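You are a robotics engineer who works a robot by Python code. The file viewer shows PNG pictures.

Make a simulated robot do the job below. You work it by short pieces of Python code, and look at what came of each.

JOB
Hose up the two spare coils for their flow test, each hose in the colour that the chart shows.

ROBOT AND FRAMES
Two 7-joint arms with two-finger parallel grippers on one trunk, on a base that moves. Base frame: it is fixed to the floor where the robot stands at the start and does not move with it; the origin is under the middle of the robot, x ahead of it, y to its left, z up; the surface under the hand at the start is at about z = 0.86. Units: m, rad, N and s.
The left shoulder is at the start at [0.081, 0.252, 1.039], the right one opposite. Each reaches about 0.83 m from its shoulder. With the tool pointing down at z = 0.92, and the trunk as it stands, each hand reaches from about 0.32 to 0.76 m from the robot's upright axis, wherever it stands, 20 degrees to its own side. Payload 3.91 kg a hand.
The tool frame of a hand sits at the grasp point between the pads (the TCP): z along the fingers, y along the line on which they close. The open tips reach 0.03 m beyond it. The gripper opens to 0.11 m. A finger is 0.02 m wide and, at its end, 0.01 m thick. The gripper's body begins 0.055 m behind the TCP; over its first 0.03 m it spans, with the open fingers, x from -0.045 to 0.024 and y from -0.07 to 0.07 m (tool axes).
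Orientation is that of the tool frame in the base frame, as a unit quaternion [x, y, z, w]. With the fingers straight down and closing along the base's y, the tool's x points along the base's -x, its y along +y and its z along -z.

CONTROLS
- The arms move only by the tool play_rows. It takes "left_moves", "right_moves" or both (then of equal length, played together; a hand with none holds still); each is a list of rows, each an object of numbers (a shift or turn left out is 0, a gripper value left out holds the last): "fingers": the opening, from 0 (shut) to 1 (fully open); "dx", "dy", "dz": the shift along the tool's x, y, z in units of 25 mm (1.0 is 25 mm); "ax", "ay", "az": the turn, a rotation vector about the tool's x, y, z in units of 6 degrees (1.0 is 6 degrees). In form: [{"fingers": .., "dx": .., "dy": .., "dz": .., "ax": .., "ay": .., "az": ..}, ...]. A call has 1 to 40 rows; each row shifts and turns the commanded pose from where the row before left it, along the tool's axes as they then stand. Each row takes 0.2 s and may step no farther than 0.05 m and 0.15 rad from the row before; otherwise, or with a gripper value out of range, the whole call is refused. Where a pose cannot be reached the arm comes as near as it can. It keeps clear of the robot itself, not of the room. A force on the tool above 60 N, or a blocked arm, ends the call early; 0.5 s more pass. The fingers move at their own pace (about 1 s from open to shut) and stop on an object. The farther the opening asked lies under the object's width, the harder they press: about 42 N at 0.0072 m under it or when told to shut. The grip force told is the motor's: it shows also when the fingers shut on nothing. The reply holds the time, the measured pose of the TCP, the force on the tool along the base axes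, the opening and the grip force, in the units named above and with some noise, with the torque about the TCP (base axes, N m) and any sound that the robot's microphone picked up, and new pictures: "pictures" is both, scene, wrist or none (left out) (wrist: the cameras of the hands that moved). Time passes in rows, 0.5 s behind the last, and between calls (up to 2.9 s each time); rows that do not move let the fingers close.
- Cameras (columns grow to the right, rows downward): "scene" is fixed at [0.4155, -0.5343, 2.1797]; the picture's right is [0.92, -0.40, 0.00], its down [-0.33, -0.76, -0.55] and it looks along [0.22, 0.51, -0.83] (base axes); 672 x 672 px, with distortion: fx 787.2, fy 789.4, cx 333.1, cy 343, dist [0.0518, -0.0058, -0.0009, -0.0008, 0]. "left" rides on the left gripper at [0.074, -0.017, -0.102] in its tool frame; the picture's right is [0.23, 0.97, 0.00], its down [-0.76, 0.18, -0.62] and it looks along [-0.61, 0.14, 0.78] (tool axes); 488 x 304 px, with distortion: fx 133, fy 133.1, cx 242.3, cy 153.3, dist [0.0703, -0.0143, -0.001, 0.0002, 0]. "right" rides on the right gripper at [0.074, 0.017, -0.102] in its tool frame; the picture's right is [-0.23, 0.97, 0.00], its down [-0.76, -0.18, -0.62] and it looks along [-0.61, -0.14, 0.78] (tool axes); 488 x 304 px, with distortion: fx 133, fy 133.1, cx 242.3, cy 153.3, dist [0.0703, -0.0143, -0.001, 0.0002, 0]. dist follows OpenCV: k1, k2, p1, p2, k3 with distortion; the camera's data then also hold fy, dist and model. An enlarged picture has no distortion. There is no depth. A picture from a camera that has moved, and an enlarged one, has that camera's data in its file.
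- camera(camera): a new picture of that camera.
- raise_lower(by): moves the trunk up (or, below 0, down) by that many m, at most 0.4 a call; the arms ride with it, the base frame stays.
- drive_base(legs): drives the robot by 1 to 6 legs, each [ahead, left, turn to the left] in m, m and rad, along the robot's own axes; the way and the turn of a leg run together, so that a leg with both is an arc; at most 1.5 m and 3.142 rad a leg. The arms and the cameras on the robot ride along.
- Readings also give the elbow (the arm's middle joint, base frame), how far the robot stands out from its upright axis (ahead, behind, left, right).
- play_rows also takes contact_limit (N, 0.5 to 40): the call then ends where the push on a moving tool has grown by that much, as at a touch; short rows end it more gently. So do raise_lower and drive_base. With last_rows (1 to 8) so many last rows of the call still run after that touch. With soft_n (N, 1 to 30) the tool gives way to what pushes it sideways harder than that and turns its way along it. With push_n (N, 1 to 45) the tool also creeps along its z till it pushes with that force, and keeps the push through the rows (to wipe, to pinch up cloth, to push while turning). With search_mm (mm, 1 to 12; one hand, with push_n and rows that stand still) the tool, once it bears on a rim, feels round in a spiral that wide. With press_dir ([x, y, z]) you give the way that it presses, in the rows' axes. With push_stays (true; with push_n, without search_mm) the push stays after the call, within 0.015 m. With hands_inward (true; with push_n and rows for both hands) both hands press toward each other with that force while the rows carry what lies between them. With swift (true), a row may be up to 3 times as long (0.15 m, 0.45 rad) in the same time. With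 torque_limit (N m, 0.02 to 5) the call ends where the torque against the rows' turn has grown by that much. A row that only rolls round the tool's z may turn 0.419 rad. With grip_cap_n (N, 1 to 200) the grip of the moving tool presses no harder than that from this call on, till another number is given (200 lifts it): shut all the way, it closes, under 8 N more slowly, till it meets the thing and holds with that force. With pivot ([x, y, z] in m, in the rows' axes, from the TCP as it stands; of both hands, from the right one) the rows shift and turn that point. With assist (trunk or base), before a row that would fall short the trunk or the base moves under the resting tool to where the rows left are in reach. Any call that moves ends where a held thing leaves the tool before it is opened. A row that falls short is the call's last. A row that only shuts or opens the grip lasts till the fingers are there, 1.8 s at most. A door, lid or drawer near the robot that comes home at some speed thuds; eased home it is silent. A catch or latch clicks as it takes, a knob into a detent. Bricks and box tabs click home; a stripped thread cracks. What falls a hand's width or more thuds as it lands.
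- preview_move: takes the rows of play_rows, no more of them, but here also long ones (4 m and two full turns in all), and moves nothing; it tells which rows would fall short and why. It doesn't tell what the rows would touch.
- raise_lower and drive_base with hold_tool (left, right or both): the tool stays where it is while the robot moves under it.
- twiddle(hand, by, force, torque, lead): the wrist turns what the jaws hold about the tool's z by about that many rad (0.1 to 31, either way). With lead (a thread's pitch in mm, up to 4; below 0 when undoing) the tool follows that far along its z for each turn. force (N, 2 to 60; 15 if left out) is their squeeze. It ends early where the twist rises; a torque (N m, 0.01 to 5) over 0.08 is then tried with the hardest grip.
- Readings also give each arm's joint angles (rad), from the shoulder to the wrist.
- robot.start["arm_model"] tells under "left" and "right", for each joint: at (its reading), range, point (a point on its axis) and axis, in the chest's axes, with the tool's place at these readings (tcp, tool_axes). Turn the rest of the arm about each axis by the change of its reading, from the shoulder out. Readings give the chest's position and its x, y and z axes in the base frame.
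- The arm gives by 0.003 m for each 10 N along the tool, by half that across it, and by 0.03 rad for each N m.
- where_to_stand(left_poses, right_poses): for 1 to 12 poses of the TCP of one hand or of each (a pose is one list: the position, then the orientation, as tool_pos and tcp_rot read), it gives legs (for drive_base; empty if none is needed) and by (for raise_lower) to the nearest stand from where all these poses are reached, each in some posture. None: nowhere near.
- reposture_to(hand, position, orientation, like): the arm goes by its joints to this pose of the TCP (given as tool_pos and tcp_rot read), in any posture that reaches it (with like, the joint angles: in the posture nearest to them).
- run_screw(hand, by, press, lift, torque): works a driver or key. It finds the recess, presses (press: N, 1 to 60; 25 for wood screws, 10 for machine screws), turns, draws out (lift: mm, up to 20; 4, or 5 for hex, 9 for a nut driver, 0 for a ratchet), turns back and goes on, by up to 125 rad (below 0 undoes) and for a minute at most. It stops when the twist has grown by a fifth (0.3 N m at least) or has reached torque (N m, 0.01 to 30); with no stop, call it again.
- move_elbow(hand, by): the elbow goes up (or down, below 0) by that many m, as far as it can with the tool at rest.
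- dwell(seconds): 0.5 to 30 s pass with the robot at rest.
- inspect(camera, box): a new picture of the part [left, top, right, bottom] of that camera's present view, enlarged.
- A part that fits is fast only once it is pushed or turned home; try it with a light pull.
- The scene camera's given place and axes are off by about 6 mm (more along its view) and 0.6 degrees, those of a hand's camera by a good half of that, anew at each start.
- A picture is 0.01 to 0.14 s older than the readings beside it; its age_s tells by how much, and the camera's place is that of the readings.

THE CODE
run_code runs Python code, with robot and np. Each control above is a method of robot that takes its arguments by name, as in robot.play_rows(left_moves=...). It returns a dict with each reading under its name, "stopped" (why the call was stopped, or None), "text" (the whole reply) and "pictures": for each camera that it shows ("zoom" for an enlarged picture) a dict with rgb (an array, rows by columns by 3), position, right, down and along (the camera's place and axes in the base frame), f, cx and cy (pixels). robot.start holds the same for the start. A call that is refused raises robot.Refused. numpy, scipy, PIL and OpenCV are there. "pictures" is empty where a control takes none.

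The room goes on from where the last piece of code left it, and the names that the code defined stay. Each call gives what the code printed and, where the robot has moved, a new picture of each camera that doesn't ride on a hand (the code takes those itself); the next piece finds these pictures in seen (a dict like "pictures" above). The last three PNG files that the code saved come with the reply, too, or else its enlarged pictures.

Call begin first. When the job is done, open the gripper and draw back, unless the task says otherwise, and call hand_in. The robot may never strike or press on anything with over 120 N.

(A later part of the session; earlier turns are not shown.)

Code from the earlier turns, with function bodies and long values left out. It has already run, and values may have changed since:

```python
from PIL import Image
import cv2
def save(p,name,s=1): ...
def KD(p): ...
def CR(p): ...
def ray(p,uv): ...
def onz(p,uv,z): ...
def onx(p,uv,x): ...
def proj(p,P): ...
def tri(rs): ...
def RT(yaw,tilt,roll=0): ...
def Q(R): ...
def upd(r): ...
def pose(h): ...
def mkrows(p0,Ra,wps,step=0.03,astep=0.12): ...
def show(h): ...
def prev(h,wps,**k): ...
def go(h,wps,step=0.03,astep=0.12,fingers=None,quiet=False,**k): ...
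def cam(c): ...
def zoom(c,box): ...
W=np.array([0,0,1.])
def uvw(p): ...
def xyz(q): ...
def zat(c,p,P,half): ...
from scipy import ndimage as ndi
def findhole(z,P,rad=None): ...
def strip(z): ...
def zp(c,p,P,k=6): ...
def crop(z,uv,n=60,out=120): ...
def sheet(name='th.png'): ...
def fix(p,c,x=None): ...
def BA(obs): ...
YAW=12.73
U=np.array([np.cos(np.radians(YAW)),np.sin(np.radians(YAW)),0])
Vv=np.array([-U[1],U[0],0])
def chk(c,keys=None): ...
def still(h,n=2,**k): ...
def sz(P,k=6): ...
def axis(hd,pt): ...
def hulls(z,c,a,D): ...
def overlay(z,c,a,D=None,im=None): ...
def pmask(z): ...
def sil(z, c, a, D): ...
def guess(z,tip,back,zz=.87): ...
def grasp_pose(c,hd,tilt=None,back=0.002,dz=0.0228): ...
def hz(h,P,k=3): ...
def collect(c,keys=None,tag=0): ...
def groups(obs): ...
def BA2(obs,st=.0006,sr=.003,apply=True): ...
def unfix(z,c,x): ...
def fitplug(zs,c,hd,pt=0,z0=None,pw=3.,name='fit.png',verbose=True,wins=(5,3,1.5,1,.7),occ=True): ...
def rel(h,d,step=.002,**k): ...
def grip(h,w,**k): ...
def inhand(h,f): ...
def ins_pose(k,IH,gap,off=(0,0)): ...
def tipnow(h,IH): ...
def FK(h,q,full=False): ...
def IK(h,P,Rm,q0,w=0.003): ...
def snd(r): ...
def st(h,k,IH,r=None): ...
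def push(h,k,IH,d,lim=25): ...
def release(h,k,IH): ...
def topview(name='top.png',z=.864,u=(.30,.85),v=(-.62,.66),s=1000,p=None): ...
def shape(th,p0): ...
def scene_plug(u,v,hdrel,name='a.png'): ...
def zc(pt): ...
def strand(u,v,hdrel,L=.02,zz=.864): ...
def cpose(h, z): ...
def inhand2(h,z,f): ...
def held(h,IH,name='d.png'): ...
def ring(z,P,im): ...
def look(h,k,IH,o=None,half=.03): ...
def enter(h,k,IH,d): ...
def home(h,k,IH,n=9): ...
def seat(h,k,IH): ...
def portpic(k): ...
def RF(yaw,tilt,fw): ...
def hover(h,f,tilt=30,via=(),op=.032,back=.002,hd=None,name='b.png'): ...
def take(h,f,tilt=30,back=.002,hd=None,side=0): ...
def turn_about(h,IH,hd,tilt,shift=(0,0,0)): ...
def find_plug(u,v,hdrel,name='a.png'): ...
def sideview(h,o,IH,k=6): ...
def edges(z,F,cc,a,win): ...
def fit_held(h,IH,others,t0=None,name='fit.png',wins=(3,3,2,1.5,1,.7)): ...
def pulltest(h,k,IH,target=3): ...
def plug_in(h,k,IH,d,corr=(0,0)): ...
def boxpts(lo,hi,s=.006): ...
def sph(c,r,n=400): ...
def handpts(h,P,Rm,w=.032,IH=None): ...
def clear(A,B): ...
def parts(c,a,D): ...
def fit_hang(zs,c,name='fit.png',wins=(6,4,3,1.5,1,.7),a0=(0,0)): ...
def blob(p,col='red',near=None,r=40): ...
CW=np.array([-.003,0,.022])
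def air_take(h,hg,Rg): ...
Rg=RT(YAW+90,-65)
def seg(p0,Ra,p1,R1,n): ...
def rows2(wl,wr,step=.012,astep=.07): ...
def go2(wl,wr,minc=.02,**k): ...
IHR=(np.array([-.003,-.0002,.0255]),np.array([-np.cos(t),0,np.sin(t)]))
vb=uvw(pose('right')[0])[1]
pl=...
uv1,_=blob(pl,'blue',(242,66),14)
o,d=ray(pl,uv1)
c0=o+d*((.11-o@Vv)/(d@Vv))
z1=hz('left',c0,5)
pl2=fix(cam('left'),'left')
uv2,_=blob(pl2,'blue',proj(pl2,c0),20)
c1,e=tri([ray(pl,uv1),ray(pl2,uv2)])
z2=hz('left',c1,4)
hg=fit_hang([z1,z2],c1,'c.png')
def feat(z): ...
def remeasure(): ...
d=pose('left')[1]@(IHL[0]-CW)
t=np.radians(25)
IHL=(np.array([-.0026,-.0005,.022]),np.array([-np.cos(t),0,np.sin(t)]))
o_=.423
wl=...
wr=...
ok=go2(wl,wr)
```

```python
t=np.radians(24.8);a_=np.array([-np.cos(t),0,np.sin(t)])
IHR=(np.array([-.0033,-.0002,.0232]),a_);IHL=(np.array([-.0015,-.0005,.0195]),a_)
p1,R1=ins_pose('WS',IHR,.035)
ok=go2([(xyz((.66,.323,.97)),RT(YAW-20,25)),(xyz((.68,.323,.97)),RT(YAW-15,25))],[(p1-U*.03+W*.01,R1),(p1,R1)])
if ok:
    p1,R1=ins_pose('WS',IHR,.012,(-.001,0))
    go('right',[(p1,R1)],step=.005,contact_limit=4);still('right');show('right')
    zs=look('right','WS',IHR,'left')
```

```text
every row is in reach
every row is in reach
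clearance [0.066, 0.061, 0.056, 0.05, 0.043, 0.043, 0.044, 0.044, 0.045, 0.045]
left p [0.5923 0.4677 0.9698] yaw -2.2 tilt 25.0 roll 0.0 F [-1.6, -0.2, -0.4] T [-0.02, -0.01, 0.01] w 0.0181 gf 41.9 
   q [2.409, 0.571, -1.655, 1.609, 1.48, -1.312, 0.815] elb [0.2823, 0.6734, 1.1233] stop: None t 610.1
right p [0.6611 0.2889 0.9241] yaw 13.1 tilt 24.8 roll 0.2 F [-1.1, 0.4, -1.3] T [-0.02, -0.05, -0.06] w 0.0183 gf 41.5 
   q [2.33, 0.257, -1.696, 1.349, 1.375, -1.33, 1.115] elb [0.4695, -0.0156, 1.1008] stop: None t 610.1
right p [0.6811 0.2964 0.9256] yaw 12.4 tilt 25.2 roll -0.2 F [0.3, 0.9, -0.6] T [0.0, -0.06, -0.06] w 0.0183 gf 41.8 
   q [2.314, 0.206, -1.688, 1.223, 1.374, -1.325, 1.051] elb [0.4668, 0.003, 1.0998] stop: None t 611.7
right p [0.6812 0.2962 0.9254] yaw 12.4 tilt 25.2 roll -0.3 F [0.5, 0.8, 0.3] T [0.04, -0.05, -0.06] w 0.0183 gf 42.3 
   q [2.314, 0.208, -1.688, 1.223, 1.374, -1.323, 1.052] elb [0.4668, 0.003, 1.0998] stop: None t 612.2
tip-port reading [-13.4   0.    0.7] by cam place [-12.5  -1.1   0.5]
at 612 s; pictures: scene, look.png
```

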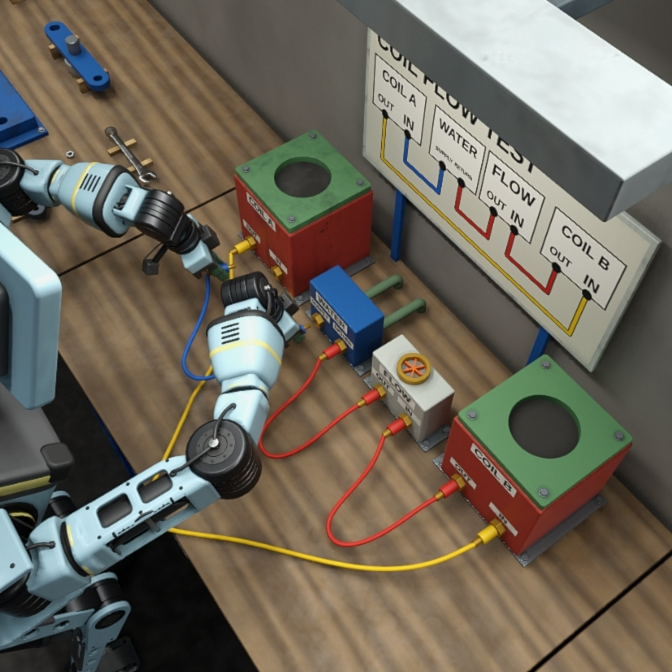

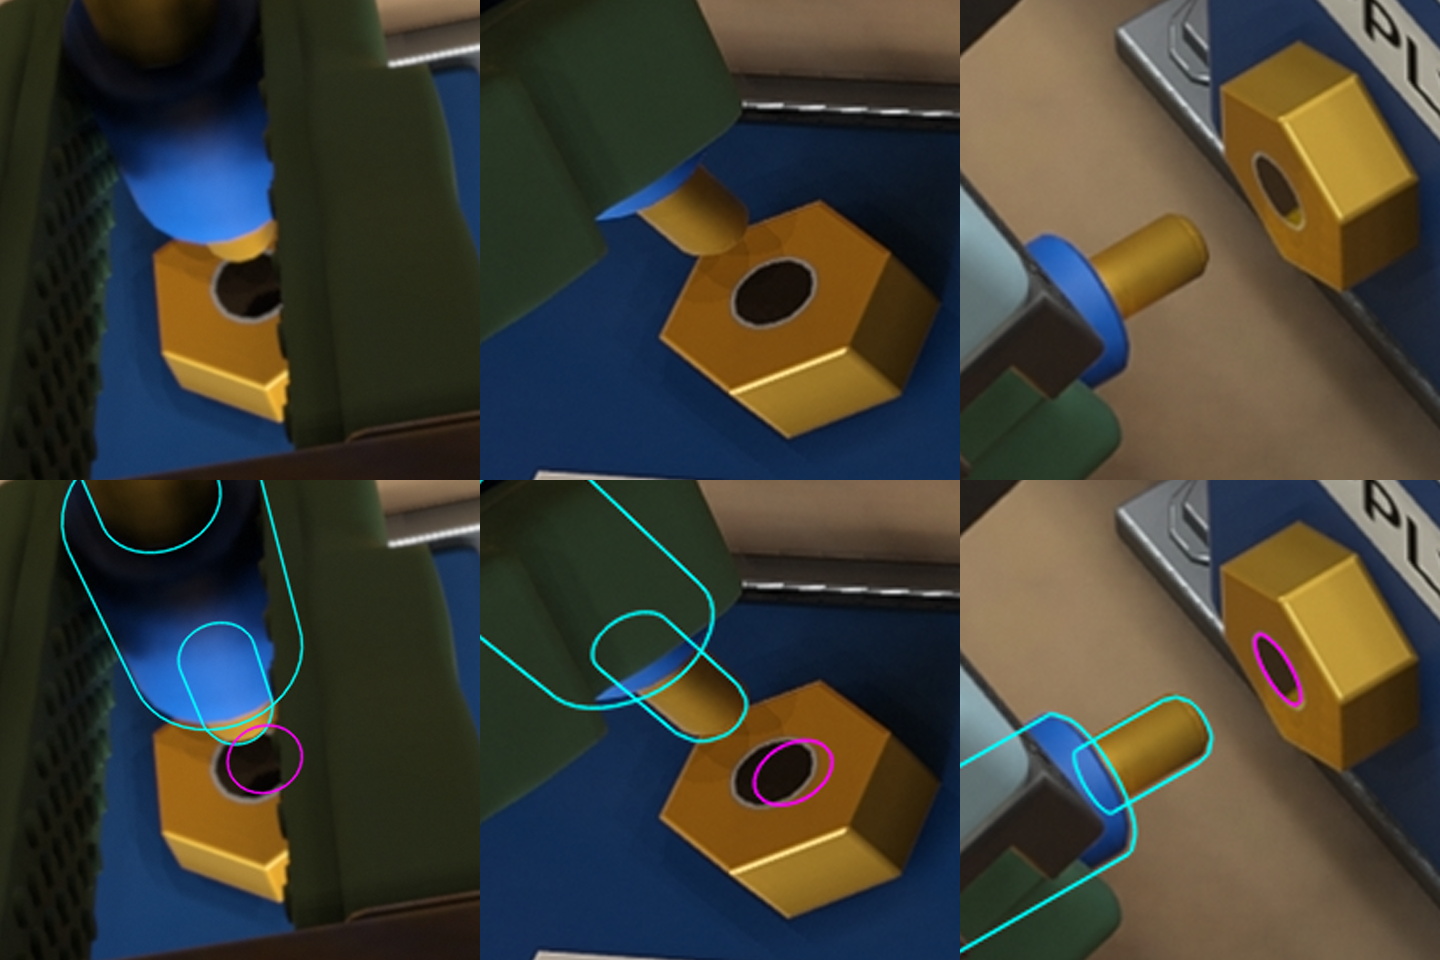

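```python
look('right','WS',IHR)
```

```text
tip-port reading [-13.4   0.    0.7] by cam place [-12.5  -1.1   0.5]
at 612 s; pictures: look.png
```

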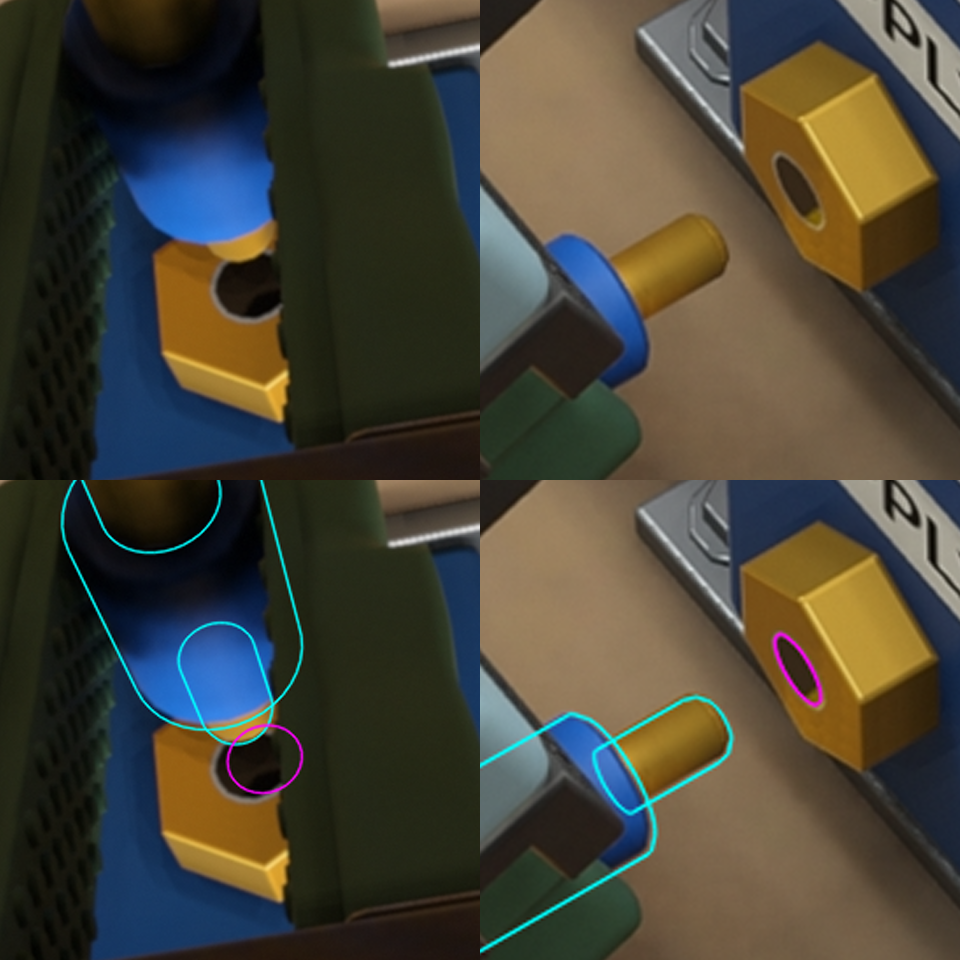

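```python
ok=plug_in('right','WS',IHR,.018,(-.0007,+.0008))
look('right','WS',IHR);print(ok)
```

```text
right p [0.6811 0.2942 0.9253] yaw 12.3 tilt 25.2 roll -0.3 F [0.5, 1.2, -0.3] T [0.03, 0.02, -0.03] w 0.0183 gf 42.4 
   q [2.316, 0.211, -1.688, 1.229, 1.374, -1.325, 1.052] elb [0.4685, -0.0011, 1.0996] stop: None t 612.7
right p [0.6977 0.2999 0.9262] yaw 12.3 tilt 24.9 roll -0.3 F [-3.5, 0.3, -0.6] T [0.0, 0.1, -0.06] w 0.0183 gf 41.9 
   q [2.3, 0.169, -1.676, 1.115, 1.381, -1.318, 0.979] elb [0.4677, 0.0138, 1.0968] stop: None t 614.9
tip-port [ 3.4 -0.1  1.3] F uvw [-3.3  1.1 -0.6] T [ 0.02  0.1  -0.06] []
tip-port [ 6.5 -0.7  1.5] F uvw [-2.7  0.1  1.2] T [ 0.02 -0.03 -0.02] []
tip-port [ 7.7 -1.3  1.3] F uvw [-4.  -0.8  0.2] T [-0.01  0.06 -0.06] []
tip-port [10.7 -0.1  0.9] F uvw [-9.7  0.3  1.3] T [-0.01  0.12 -0.06] []
tip-port [12.1 -1.4  0.9] F uvw [-13.6  -0.5  -0.3] T [ 0.03  0.3  -0.13] []
tip-port [14.1 -1.3  1.3] F uvw [-11.7  -1.4   1.2] T [-0.02  0.2  -0.07] ['heard: snap']
tip-port [14.2 -1.3  1.4] F uvw [-19.4  -1.8   0.8] T [-0.01  0.17 -0.12] []
snap True
tip-port [14.2 -1.3  1.2] F uvw [-22.   -2.8  -1.2] T [-0.03  0.25 -0.14] []
tip-port [14.2 -1.3  1.4] F uvw [-16.8  -3.2   0.9] T [-0.06  0.28 -0.14] []
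tip-port [14.2 -1.3  1.3] F uvw [-11.1  -2.2   0.8] T [-0.03  0.14 -0.08] []
tip-port [14.2 -1.2  1.4] F uvw [-1.1 -0.6 -0.5] T [-0.04  0.01 -0.06] []
tip-port [15.7 -1.5  0.4] F uvw [2.9 1.6 1.5] T [ 0.01 -0.2  -0.02] []
tip-port [15.6 -1.5  0.5] F uvw [5.4 0.7 2.3] T [-0.02 -0.21 -0.03] []
tip-port reading [15.6 -1.5  0.5] by cam place [16.3 -1.6  1.5]
True
at 623 s; pictures: scene, look.png
```

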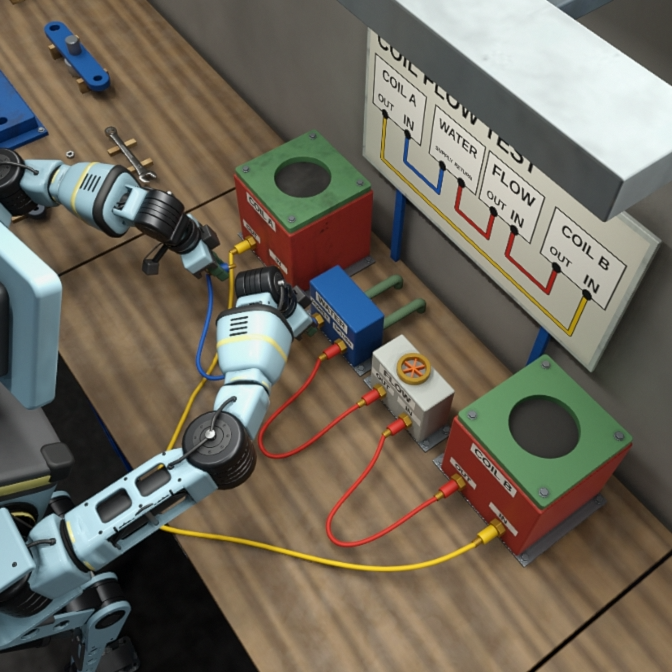

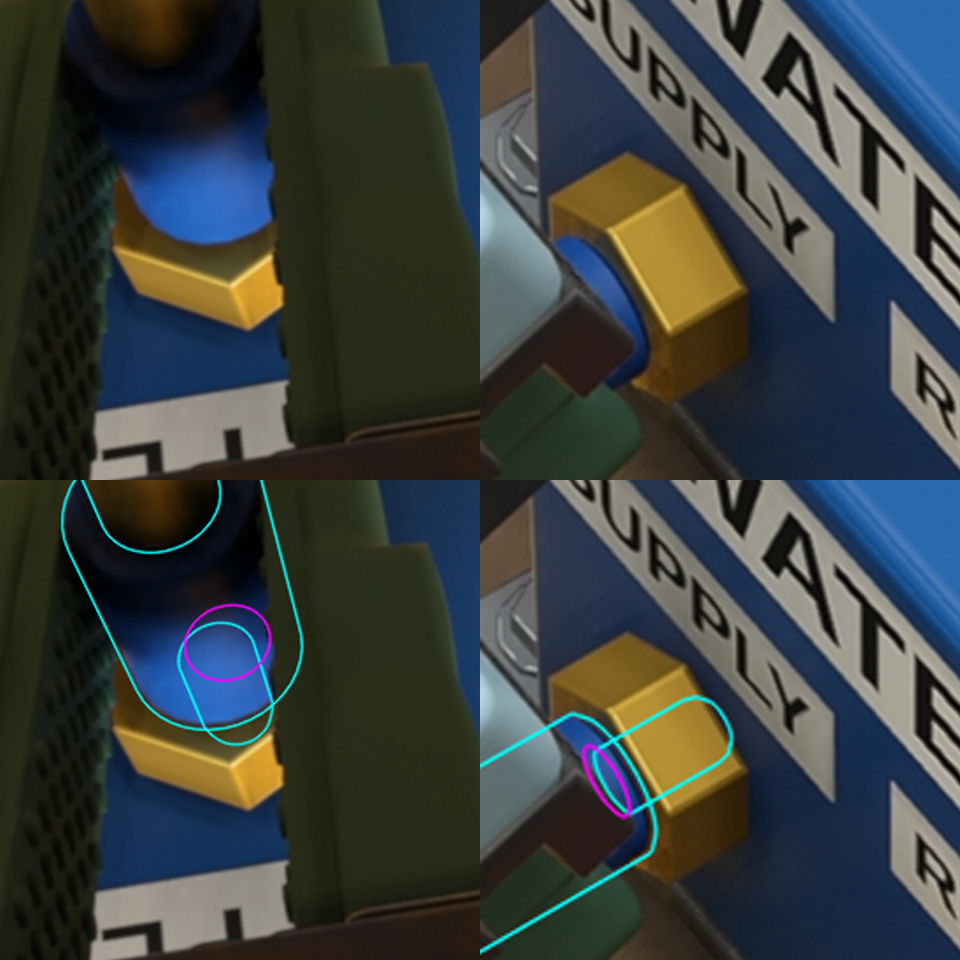

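```python
release('right','WS',IHR)
go('right',[(xyz((.60,-.10,1.10)),RT(YAW,26))])
a=portpic('WS');b=portpic('AI')
Image.fromarray(np.hstack([a[0],b[0]])).save('ports.png')
```

```text
right p [0.7099 0.3013 0.9251] yaw 12.2 tilt 25.3 roll -0.3 F [0.3, 0.1, 2.3] T [0.02, -0.16, -0.03] w 0.0183 gf 42.3 
   q [2.286, 0.143, -1.662, 1.045, 1.37, -1.309, 0.939] elb [0.4692, 0.0243, 1.0905] stop: None t 623.4
tip-port [15.7 -1.5  0.5] F uvw [0.3 0.  2.3] T [-0.02 -0.16 -0.03] 
right p [0.7105 0.3016 0.925 ] yaw 12.2 tilt 24.6 roll -0.4 F [0.2, 0.2, -0.4] T [0.01, -0.01, 0.0] w 0.0359 gf 0.0 
   q [2.285, 0.136, -1.658, 1.03, 1.381, -1.318, 0.925] elb [0.4674, 0.0278, 1.0899] stop: None t 624.4
right p [0.6561 0.2895 1.0172] yaw 12.3 tilt 25.0 roll -0.1 F [-0.2, 0.3, 0.3] T [-0.03, 0.02, 0.0] w 0.0359 gf 0.1 
   q [2.433, 0.23, -1.604, 1.274, 1.454, -1.468, 1.045] elb [0.457, -0.0085, 1.1465] stop: None t 626.9
right p [0.607  0.0339 1.101 ] yaw 12.7 tilt 25.9 roll -0.1 F [0.3, -0.8, 0.7] T [0.02, 0.02, 0.02] w 0.0359 gf 0.1 
   q [2.618, 0.93, -1.492, 1.787, 1.6, -1.656, 0.848] elb [0.3866, -0.2281, 1.1513] stop: None t 629.4
at 629 s; pictures: scene, ports.png
```

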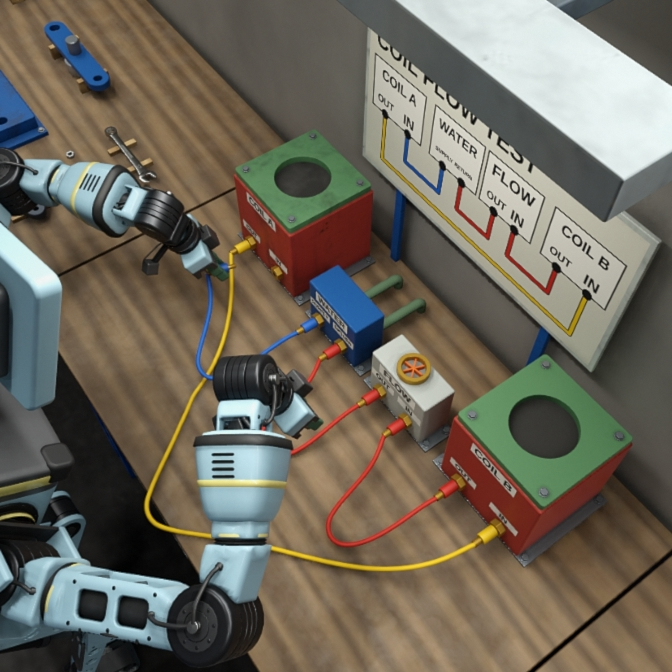

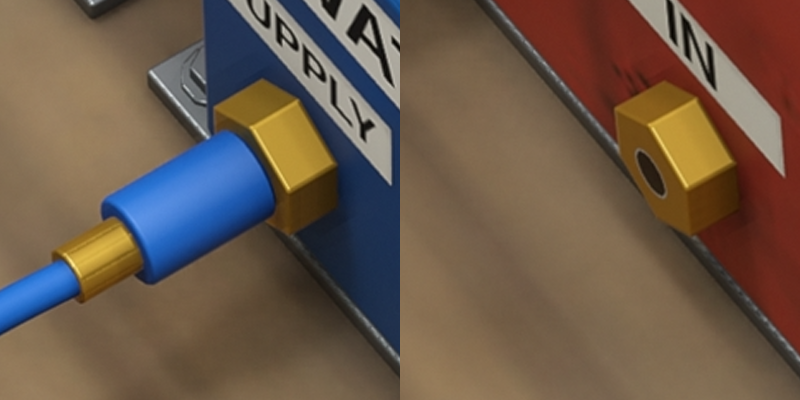

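```python
z=robot.inspect(camera='scene',box=[150,220,330,400])['pictures']['zoom']
Image.fromarray(z['rgb']).save('z.png')
show('left')
print(uvw(pose('left')[0]))
```

```text
left p [0.5909 0.466  0.9708] yaw -2.4 tilt 25.0 roll -0.1 F [-0.3, -0.1, -0.1] T [0.0, -0.03, 0.03] w 0.0181 gf 42.3 
   q [2.417, 0.571, -1.662, 1.609, 1.487, -1.309, 0.815] elb [0.2834, 0.6754, 1.1221] stop: None t 629.4
[0.6791 0.3243 0.9708]
at 629 s; pictures: z.png
```

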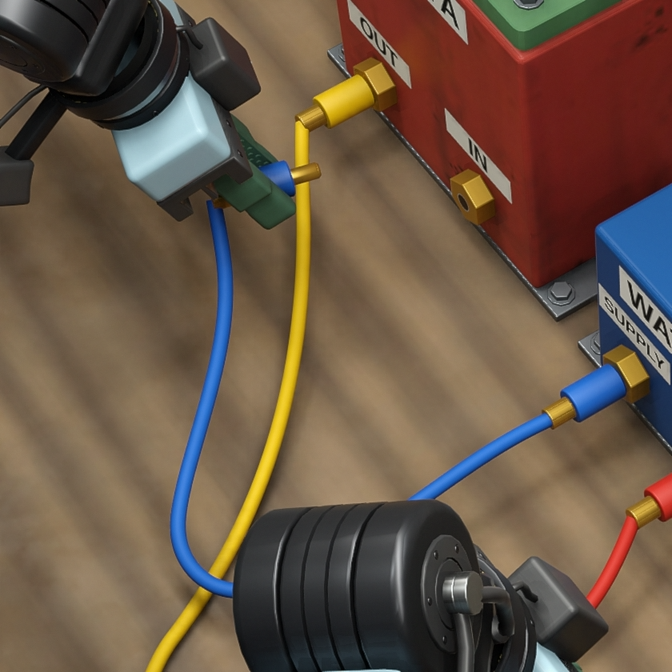

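```python
go('right',[(xyz((.56,-.16,1.12)),RT(YAW,26))],quiet=True)
p1,R1=ins_pose('AI',IHL,.035)
go('left',[(p1-U*.005+W*.035,R1),(p1,R1)],step=.01,astep=.08)
p2,R2=ins_pose('AI',IHL,.012)
go('left',[(p2,R2)],step=.004,contact_limit=4)
look('left','AI',IHL)
```

```text
left p [0.6334 0.4358 0.9216] yaw 12.9 tilt 25.2 roll -0.1 F [-0.6, 0.0, -0.1] T [-0.02, 0.03, 0.03] w 0.0181 gf 41.8 
   q [2.334, 0.377, -1.709, 1.424, 1.361, -1.314, 1.105] elb [0.3236, 0.6214, 1.1005] stop: None t 632.5
left p [0.6531 0.4391 0.9212] yaw 12.9 tilt 24.7 roll 0.2 F [-0.3, -0.7, -0.6] T [-0.01, -0.02, 0.01] w 0.0181 gf 42.2 
   q [2.318, 0.332, -1.696, 1.304, 1.375, -1.311, 1.025] elb [0.332, 0.6107, 1.0969] stop: None t 634.2
tip-port reading [-12.6  -1.3  -1.3] by cam place [-13.6  -1.8   0.8]
at 634 s; pictures: scene, look.png
```

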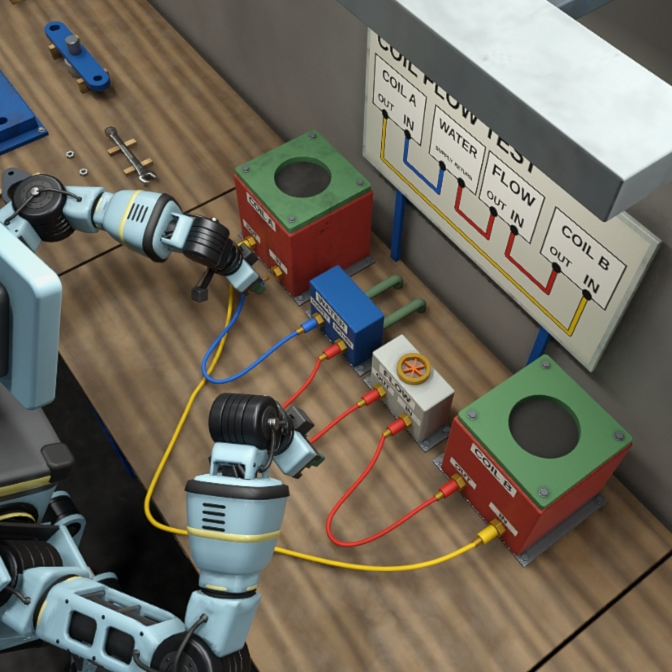

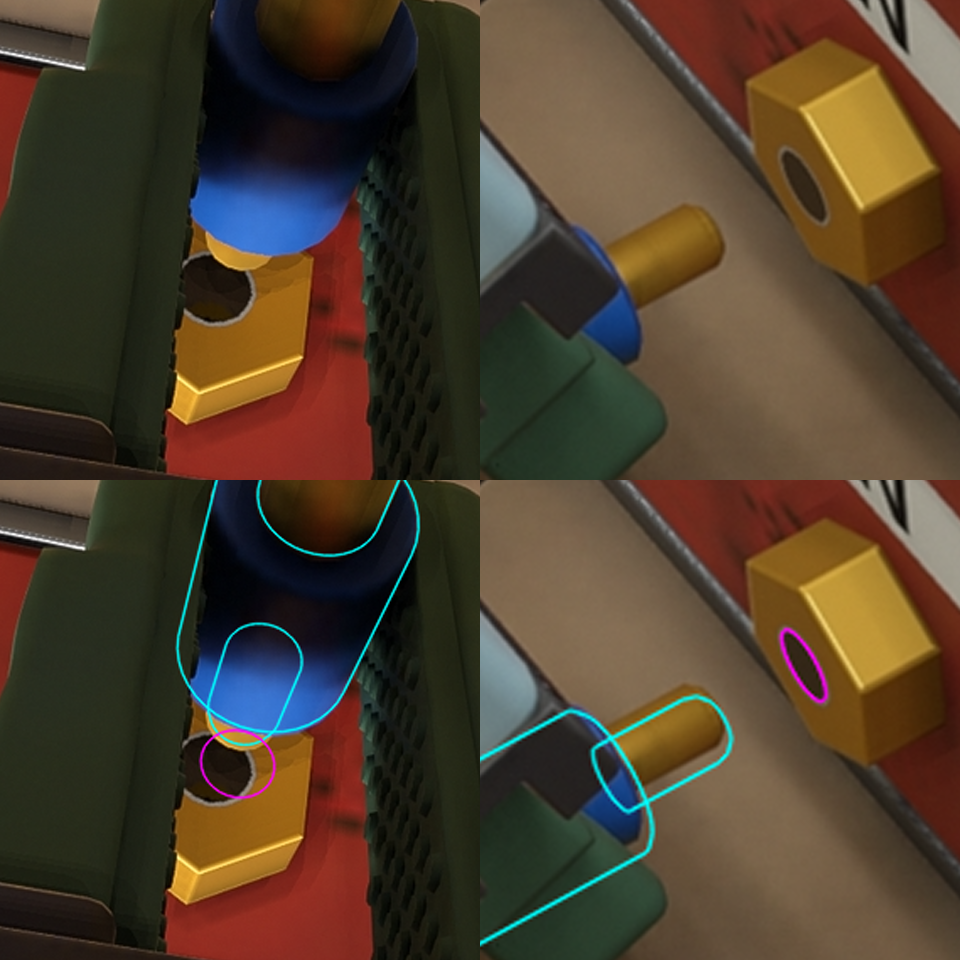

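```python
ok=plug_in('left','AI',IHL,.018,(-.0010,-.0002))
look('left','AI',IHL);print(ok)
```

```text
left p [0.6529 0.4391 0.9212] yaw 12.7 tilt 24.8 roll 0.1 F [1.3, -0.1, -0.4] T [0.01, -0.05, 0.02] w 0.0181 gf 42.2 
   q [2.318, 0.333, -1.696, 1.306, 1.375, -1.311, 1.026] elb [0.332, 0.6107, 1.0969] stop: None t 634.5
left p [0.6695 0.4441 0.9219] yaw 12.5 tilt 24.6 roll 0.1 F [-0.3, -2.2, 0.8] T [-0.02, -0.03, -0.07] w 0.0181 gf 42.1 
   q [2.313, 0.293, -1.703, 1.206, 1.398, -1.29, 0.962] elb [0.3376, 0.5985, 1.0946] stop: None t 636.8
tip-port [ 4.4 -0.4 -0.6] F uvw [-0.8 -2.1  0.8] T [-0.03 -0.02 -0.07] []
tip-port [ 6.  -1.8  1. ] F uvw [-3.5 -2.3 -0.1] T [-0.05  0.07 -0.07] []
tip-port [ 9.4 -0.7  0.5] F uvw [-4.3 -2.9 -1.2] T [-0.03  0.08 -0.06] []
tip-port [10.4 -1.   0.4] F uvw [-7.8 -1.9 -0.3] T [-0.03  0.12 -0.05] []
tip-port [12.  -2.4 -0.9] F uvw [-12.2  -1.1  -0.8] T [-0.04  0.22 -0.09] []
tip-port [14.6 -1.7 -0.2] F uvw [-11.7  -2.4  -0.1] T [-0.    0.22 -0.04] []
tip-port [17.8 -1.4  0. ] F uvw [-16.7  -1.6  -1.4] T [-0.01  0.24  0.03] ['heard: snap']
snap True
tip-port [17.8 -1.3 -0.1] F uvw [-21.9   1.5  -2. ] T [-0.01  0.23  0.06] []
tip-port [17.9 -1.4  0.1] F uvw [-11.8  -1.3  -0.6] T [-0.05  0.21  0.01] []
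tip-port [17.9 -1.4  0. ] F uvw [-4.4 -2.1 -1. ] T [-0.01  0.12 -0.06] []
tip-port [17.9 -1.3  0.1] F uvw [-1.1 -2.6  0.1] T [-0.05  0.03  0.  ] []
tip-port [17.9 -1.5  0.1] F uvw [ 3.  -2.9 -0.5] T [-0.05 -0.03 -0.07] []
tip-port reading [17.9 -1.5  0.1] by cam place [16.6 -2.2 -0.3]
True
at 644 s; pictures: scene, look.png
```

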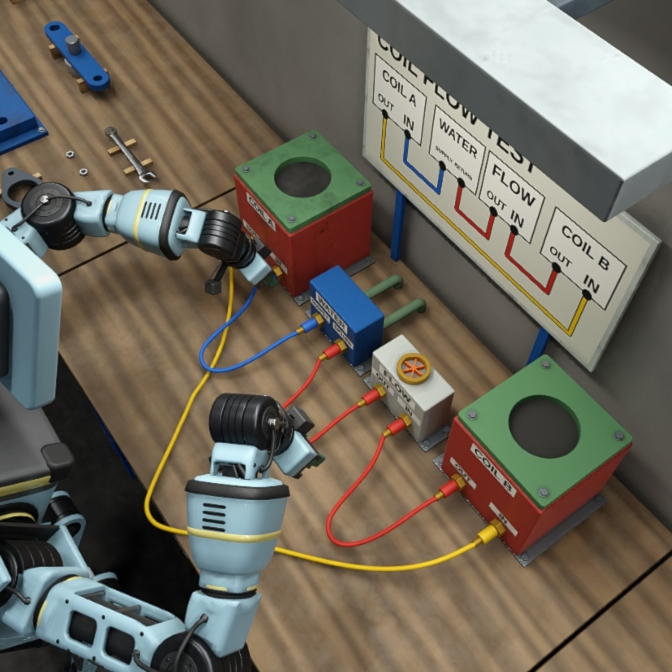

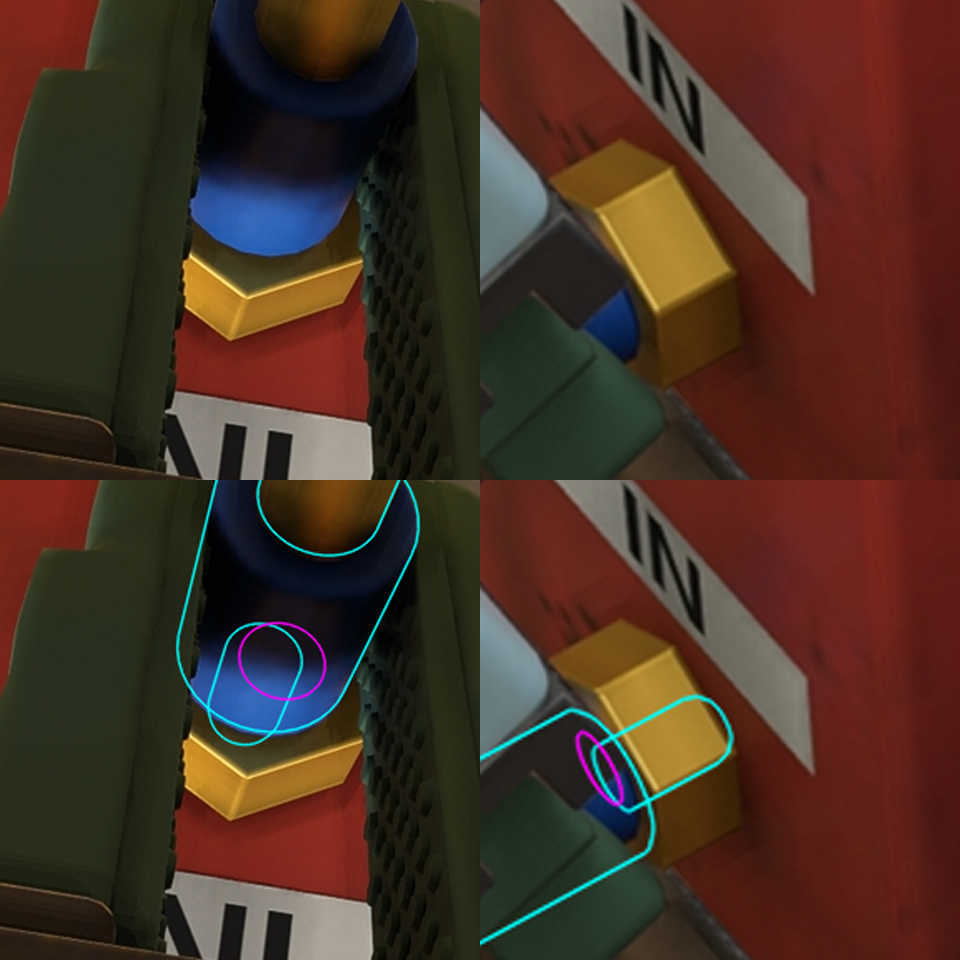

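```python
r=rel('left',-U*.0015);st('left','AI',IHL,r)
r=still('left') if False else None
st('left','AI',IHL)
```

```text
left p [0.6822 0.4452 0.9211] yaw 12.5 tilt 24.9 roll 0.1 F [5.3, -2.2, 0.4] T [-0.04, -0.1, -0.08] w 0.0181 gf 42.2 
   q [2.299, 0.265, -1.689, 1.133, 1.395, -1.286, 0.915] elb [0.3403, 0.592, 1.092] stop: None t 644.1
tip-port [17.1 -2.1 -1.2] F uvw [ 4.7 -3.3  0.4] T [-0.06 -0.09 -0.08] []
tip-port [17.1 -2.1 -1.2] F uvw [ 4.7 -3.3  0.4] T [-0.06 -0.09 -0.08]
at 644 s; pictures: scene
```

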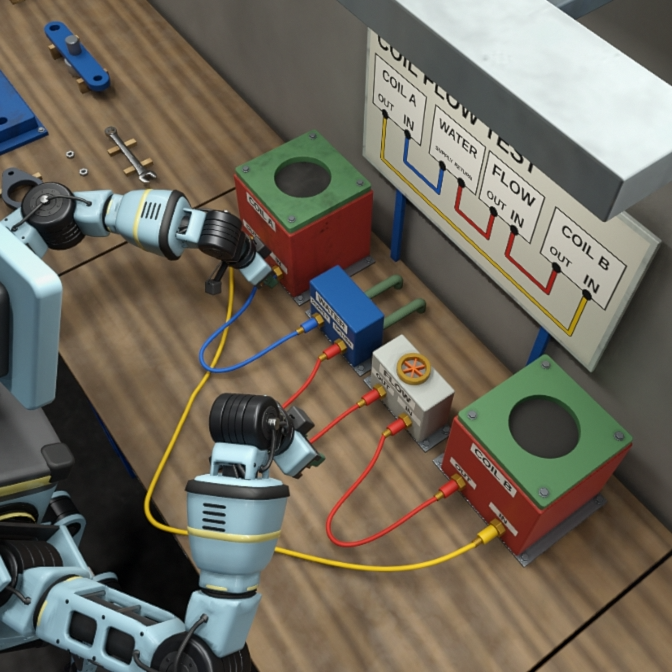

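```python
rel('left',U*.0012)
release('left','AI',IHL)
go('left',[(xyz((.55,.48,1.12)),RT(YAW,26))],fingers=1.0)
go('right',[(xyz((.48,-.12,1.15)),RT(YAW,26))],fingers=1.0)
ks=['AO','AI','WS','WR','FO','FI','BO','BI']
cs=[portpic(k)[0] for k in ks]
Image.fromarray(np.vstack([np.hstack(cs[:4]),np.hstack(cs[4:])])).save('ports.png')
```

```text
left p [0.6822 0.4452 0.9211] yaw 12.5 tilt 24.9 roll 0.1 F [2.7, -3.4, -0.4] T [-0.05, -0.07, -0.07] w 0.0181 gf 41.6 
   q [2.299, 0.265, -1.689, 1.131, 1.395, -1.285, 0.915] elb [0.3393, 0.5891, 1.0934] stop: None t 644.6
left p [0.6823 0.4452 0.9212] yaw 12.5 tilt 24.7 roll -0.0 F [-0.2, -2.3, -1.1] T [-0.02, -0.01, -0.07] w 0.0181 gf 41.9 
   q [2.299, 0.262, -1.688, 1.122, 1.398, -1.288, 0.909] elb [0.3412, 0.5874, 1.0926] stop: None t 644.9
tip-port [17.2 -2.2 -1.2] F uvw [-0.7 -2.2 -1.1] T [-0.02 -0.01 -0.07] 
left p [0.684  0.4466 0.9209] yaw 12.5 tilt 24.7 roll -0.0 F [0.5, 0.3, -0.4] T [0.01, 0.02, -0.02] w 0.0364 gf 0.1 
   q [2.297, 0.264, -1.688, 1.119, 1.398, -1.286, 0.904] elb [0.3412, 0.5874, 1.0926] stop: None t 645.9
left p [0.6311 0.4337 1.0147] yaw 12.5 tilt 24.7 roll -0.0 F [0.0, -0.7, -0.5] T [0.01, -0.02, 0.01] w 0.0364 gf 0.0 
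   q [2.468, 0.347, -1.628, 1.339, 1.485, -1.454, 1.005] elb [0.3167, 0.6131, 1.1409] stop: None t 648.4
left p [0.4298 0.5894 1.1211] yaw 12.5 tilt 25.8 roll 0.2 F [-0.9, -0.7, -0.1] T [0.05, 0.0, 0.0] w 0.1101 gf 0.1 
   q [2.747, 1.009, -1.511, 1.932, 1.702, -1.719, 0.941] elb [0.1391, 0.7588, 1.1605] stop: None t 650.9
right p [ 0.496  -0.0089  1.1496] yaw 12.6 tilt 25.9 roll -0.1 F [-0.5, 0.2, -0.3] T [0.06, 0.01, 0.0] w 0.1097 gf 0.0 
   q [2.773, 1.098, -1.36, 2.032, 1.813, -1.855, 0.972] elb [0.3378, -0.2774, 1.1553] stop: None t 652.2
at 652 s; pictures: scene, ports.png
```

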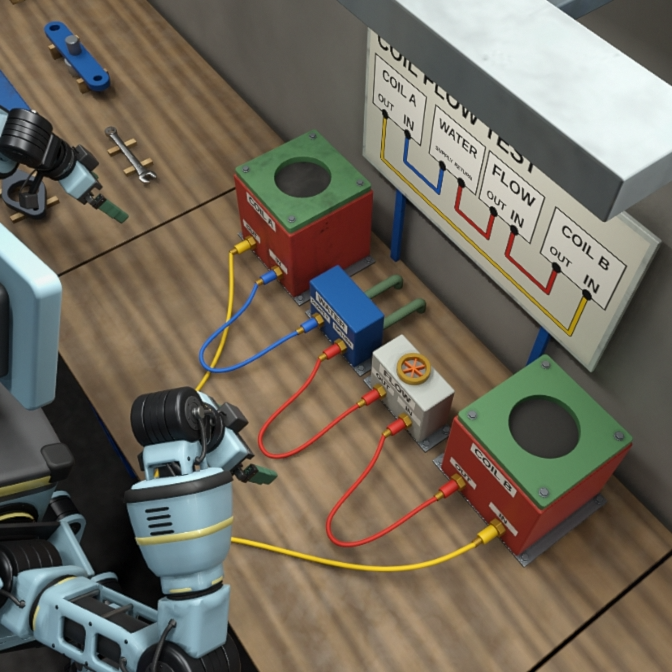

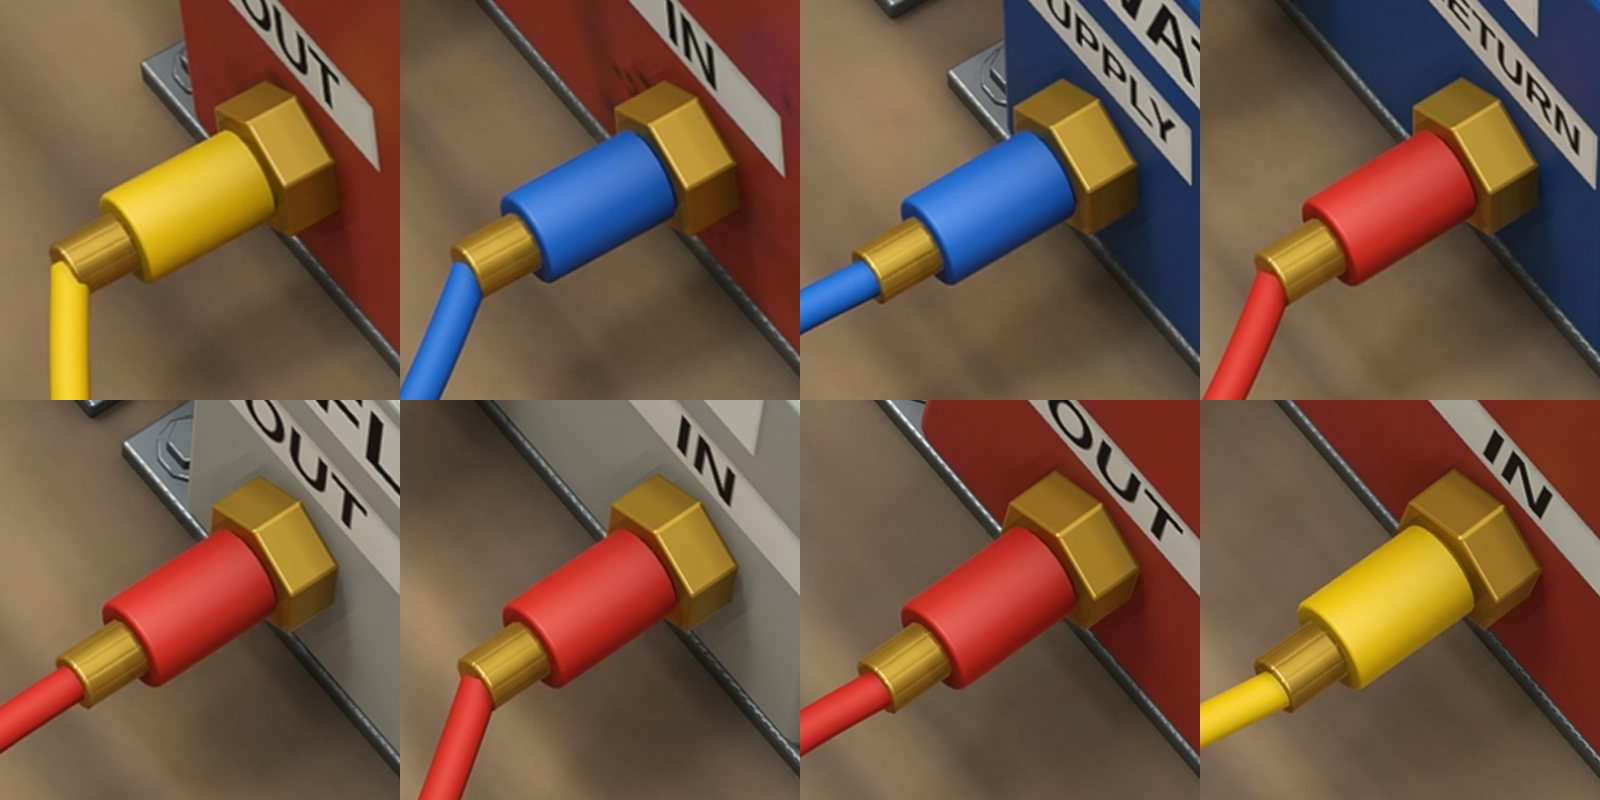

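```python
r=robot.dwell(seconds=4);print(r['text'][:600])
now=robot.camera(camera='scene')['pictures']['scene']['rgb']
st0=robot.start['pictures']['scene']['rgb']
Image.fromarray(np.hstack([st0,now])).save('cmp.png')
z=robot.inspect(camera='scene',box=[190,30,670,600])['pictures']['zoom']
Image.fromarray(z['rgb']).save('z.png')
```

```text
time_s: 656.2
left_tool_pos: [0.4298, 0.5894, 1.1208]
left_tcp_rot: [-0.107, 0.969, 0.026, 0.221]
left_wrist_force: [-0.3, 0.2, -0.2]
left_mean force: [-0.07, 0.01, -0.03]
left_wrist_torque: [-0.04, -0.03, -0.01]
left_gripper_width: 0.1101
left_gripper_force: 0.0
left_joint angles: [2.744, 1.009, -1.513, 1.932, 1.702, -1.717, 0.942]
left_elbow: [0.1424, 0.7594, 1.1605]
right_tool_pos: [0.4951, -0.0091, 1.1504]
right_tcp_rot: [-0.107, 0.969, 0.025, 0.221]
right_wrist_force: [-0.1, 1.4, 0.0]
right_mean force: [-0.11, -0.03, 0.04]
right_wrist_torque: [0.0, -0.05, -0.02]
right_gripper_width: 0.109
at 656 s; pictures: scene, cmp.png, z.png
```

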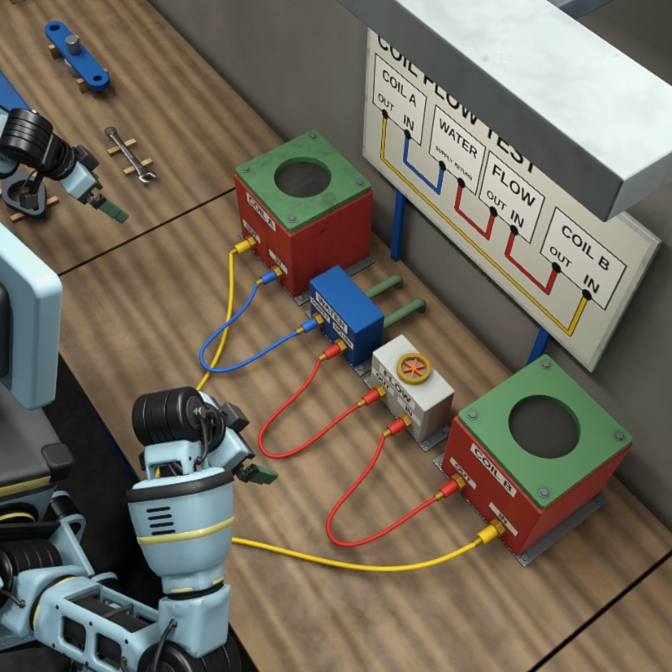

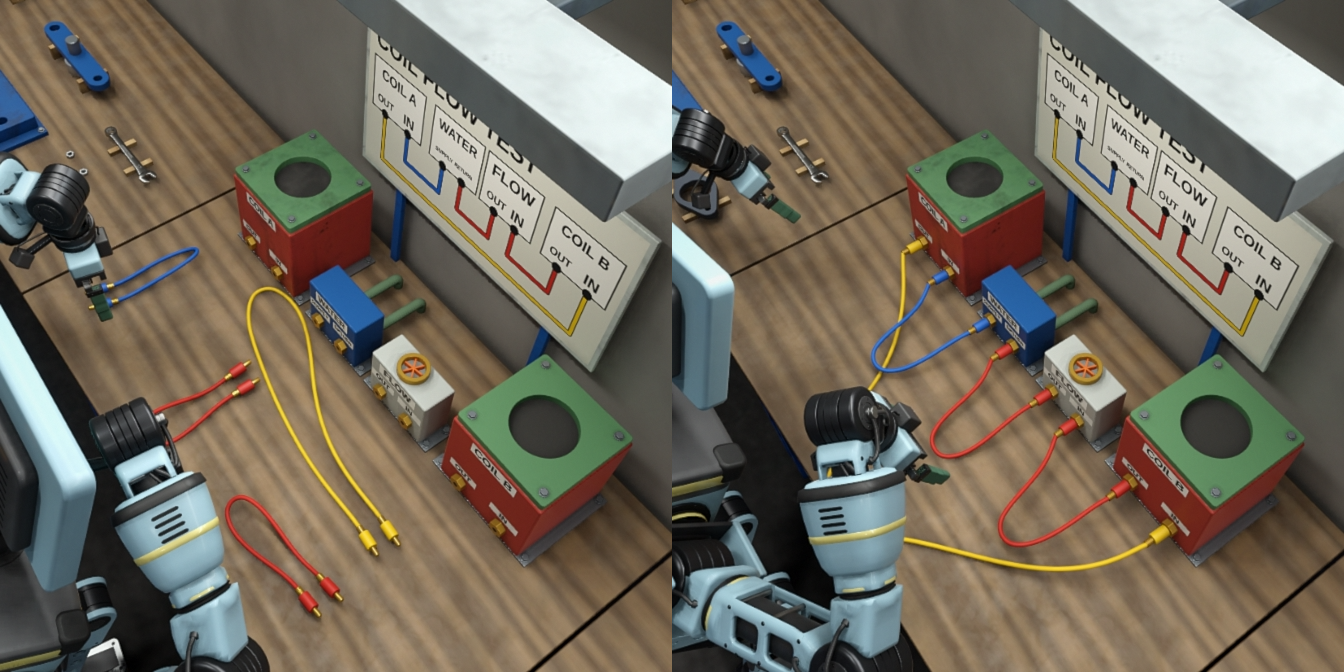

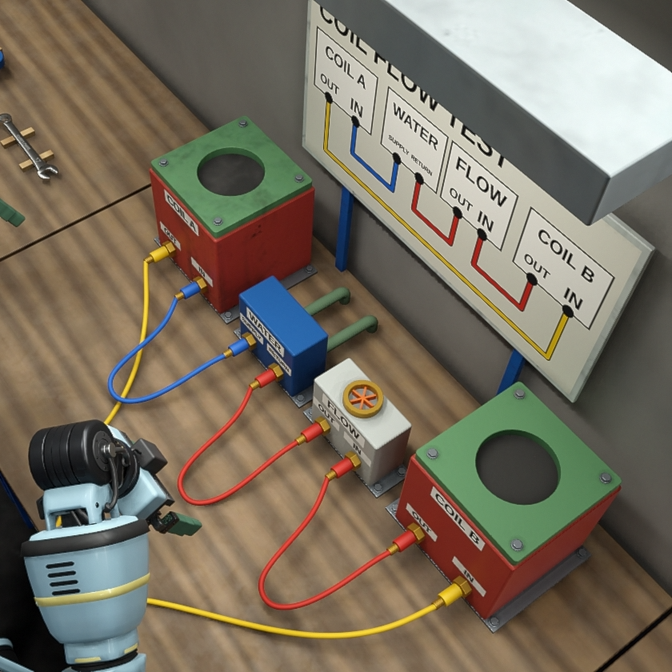

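Request:
hand_in()

```text
Handed in.
```

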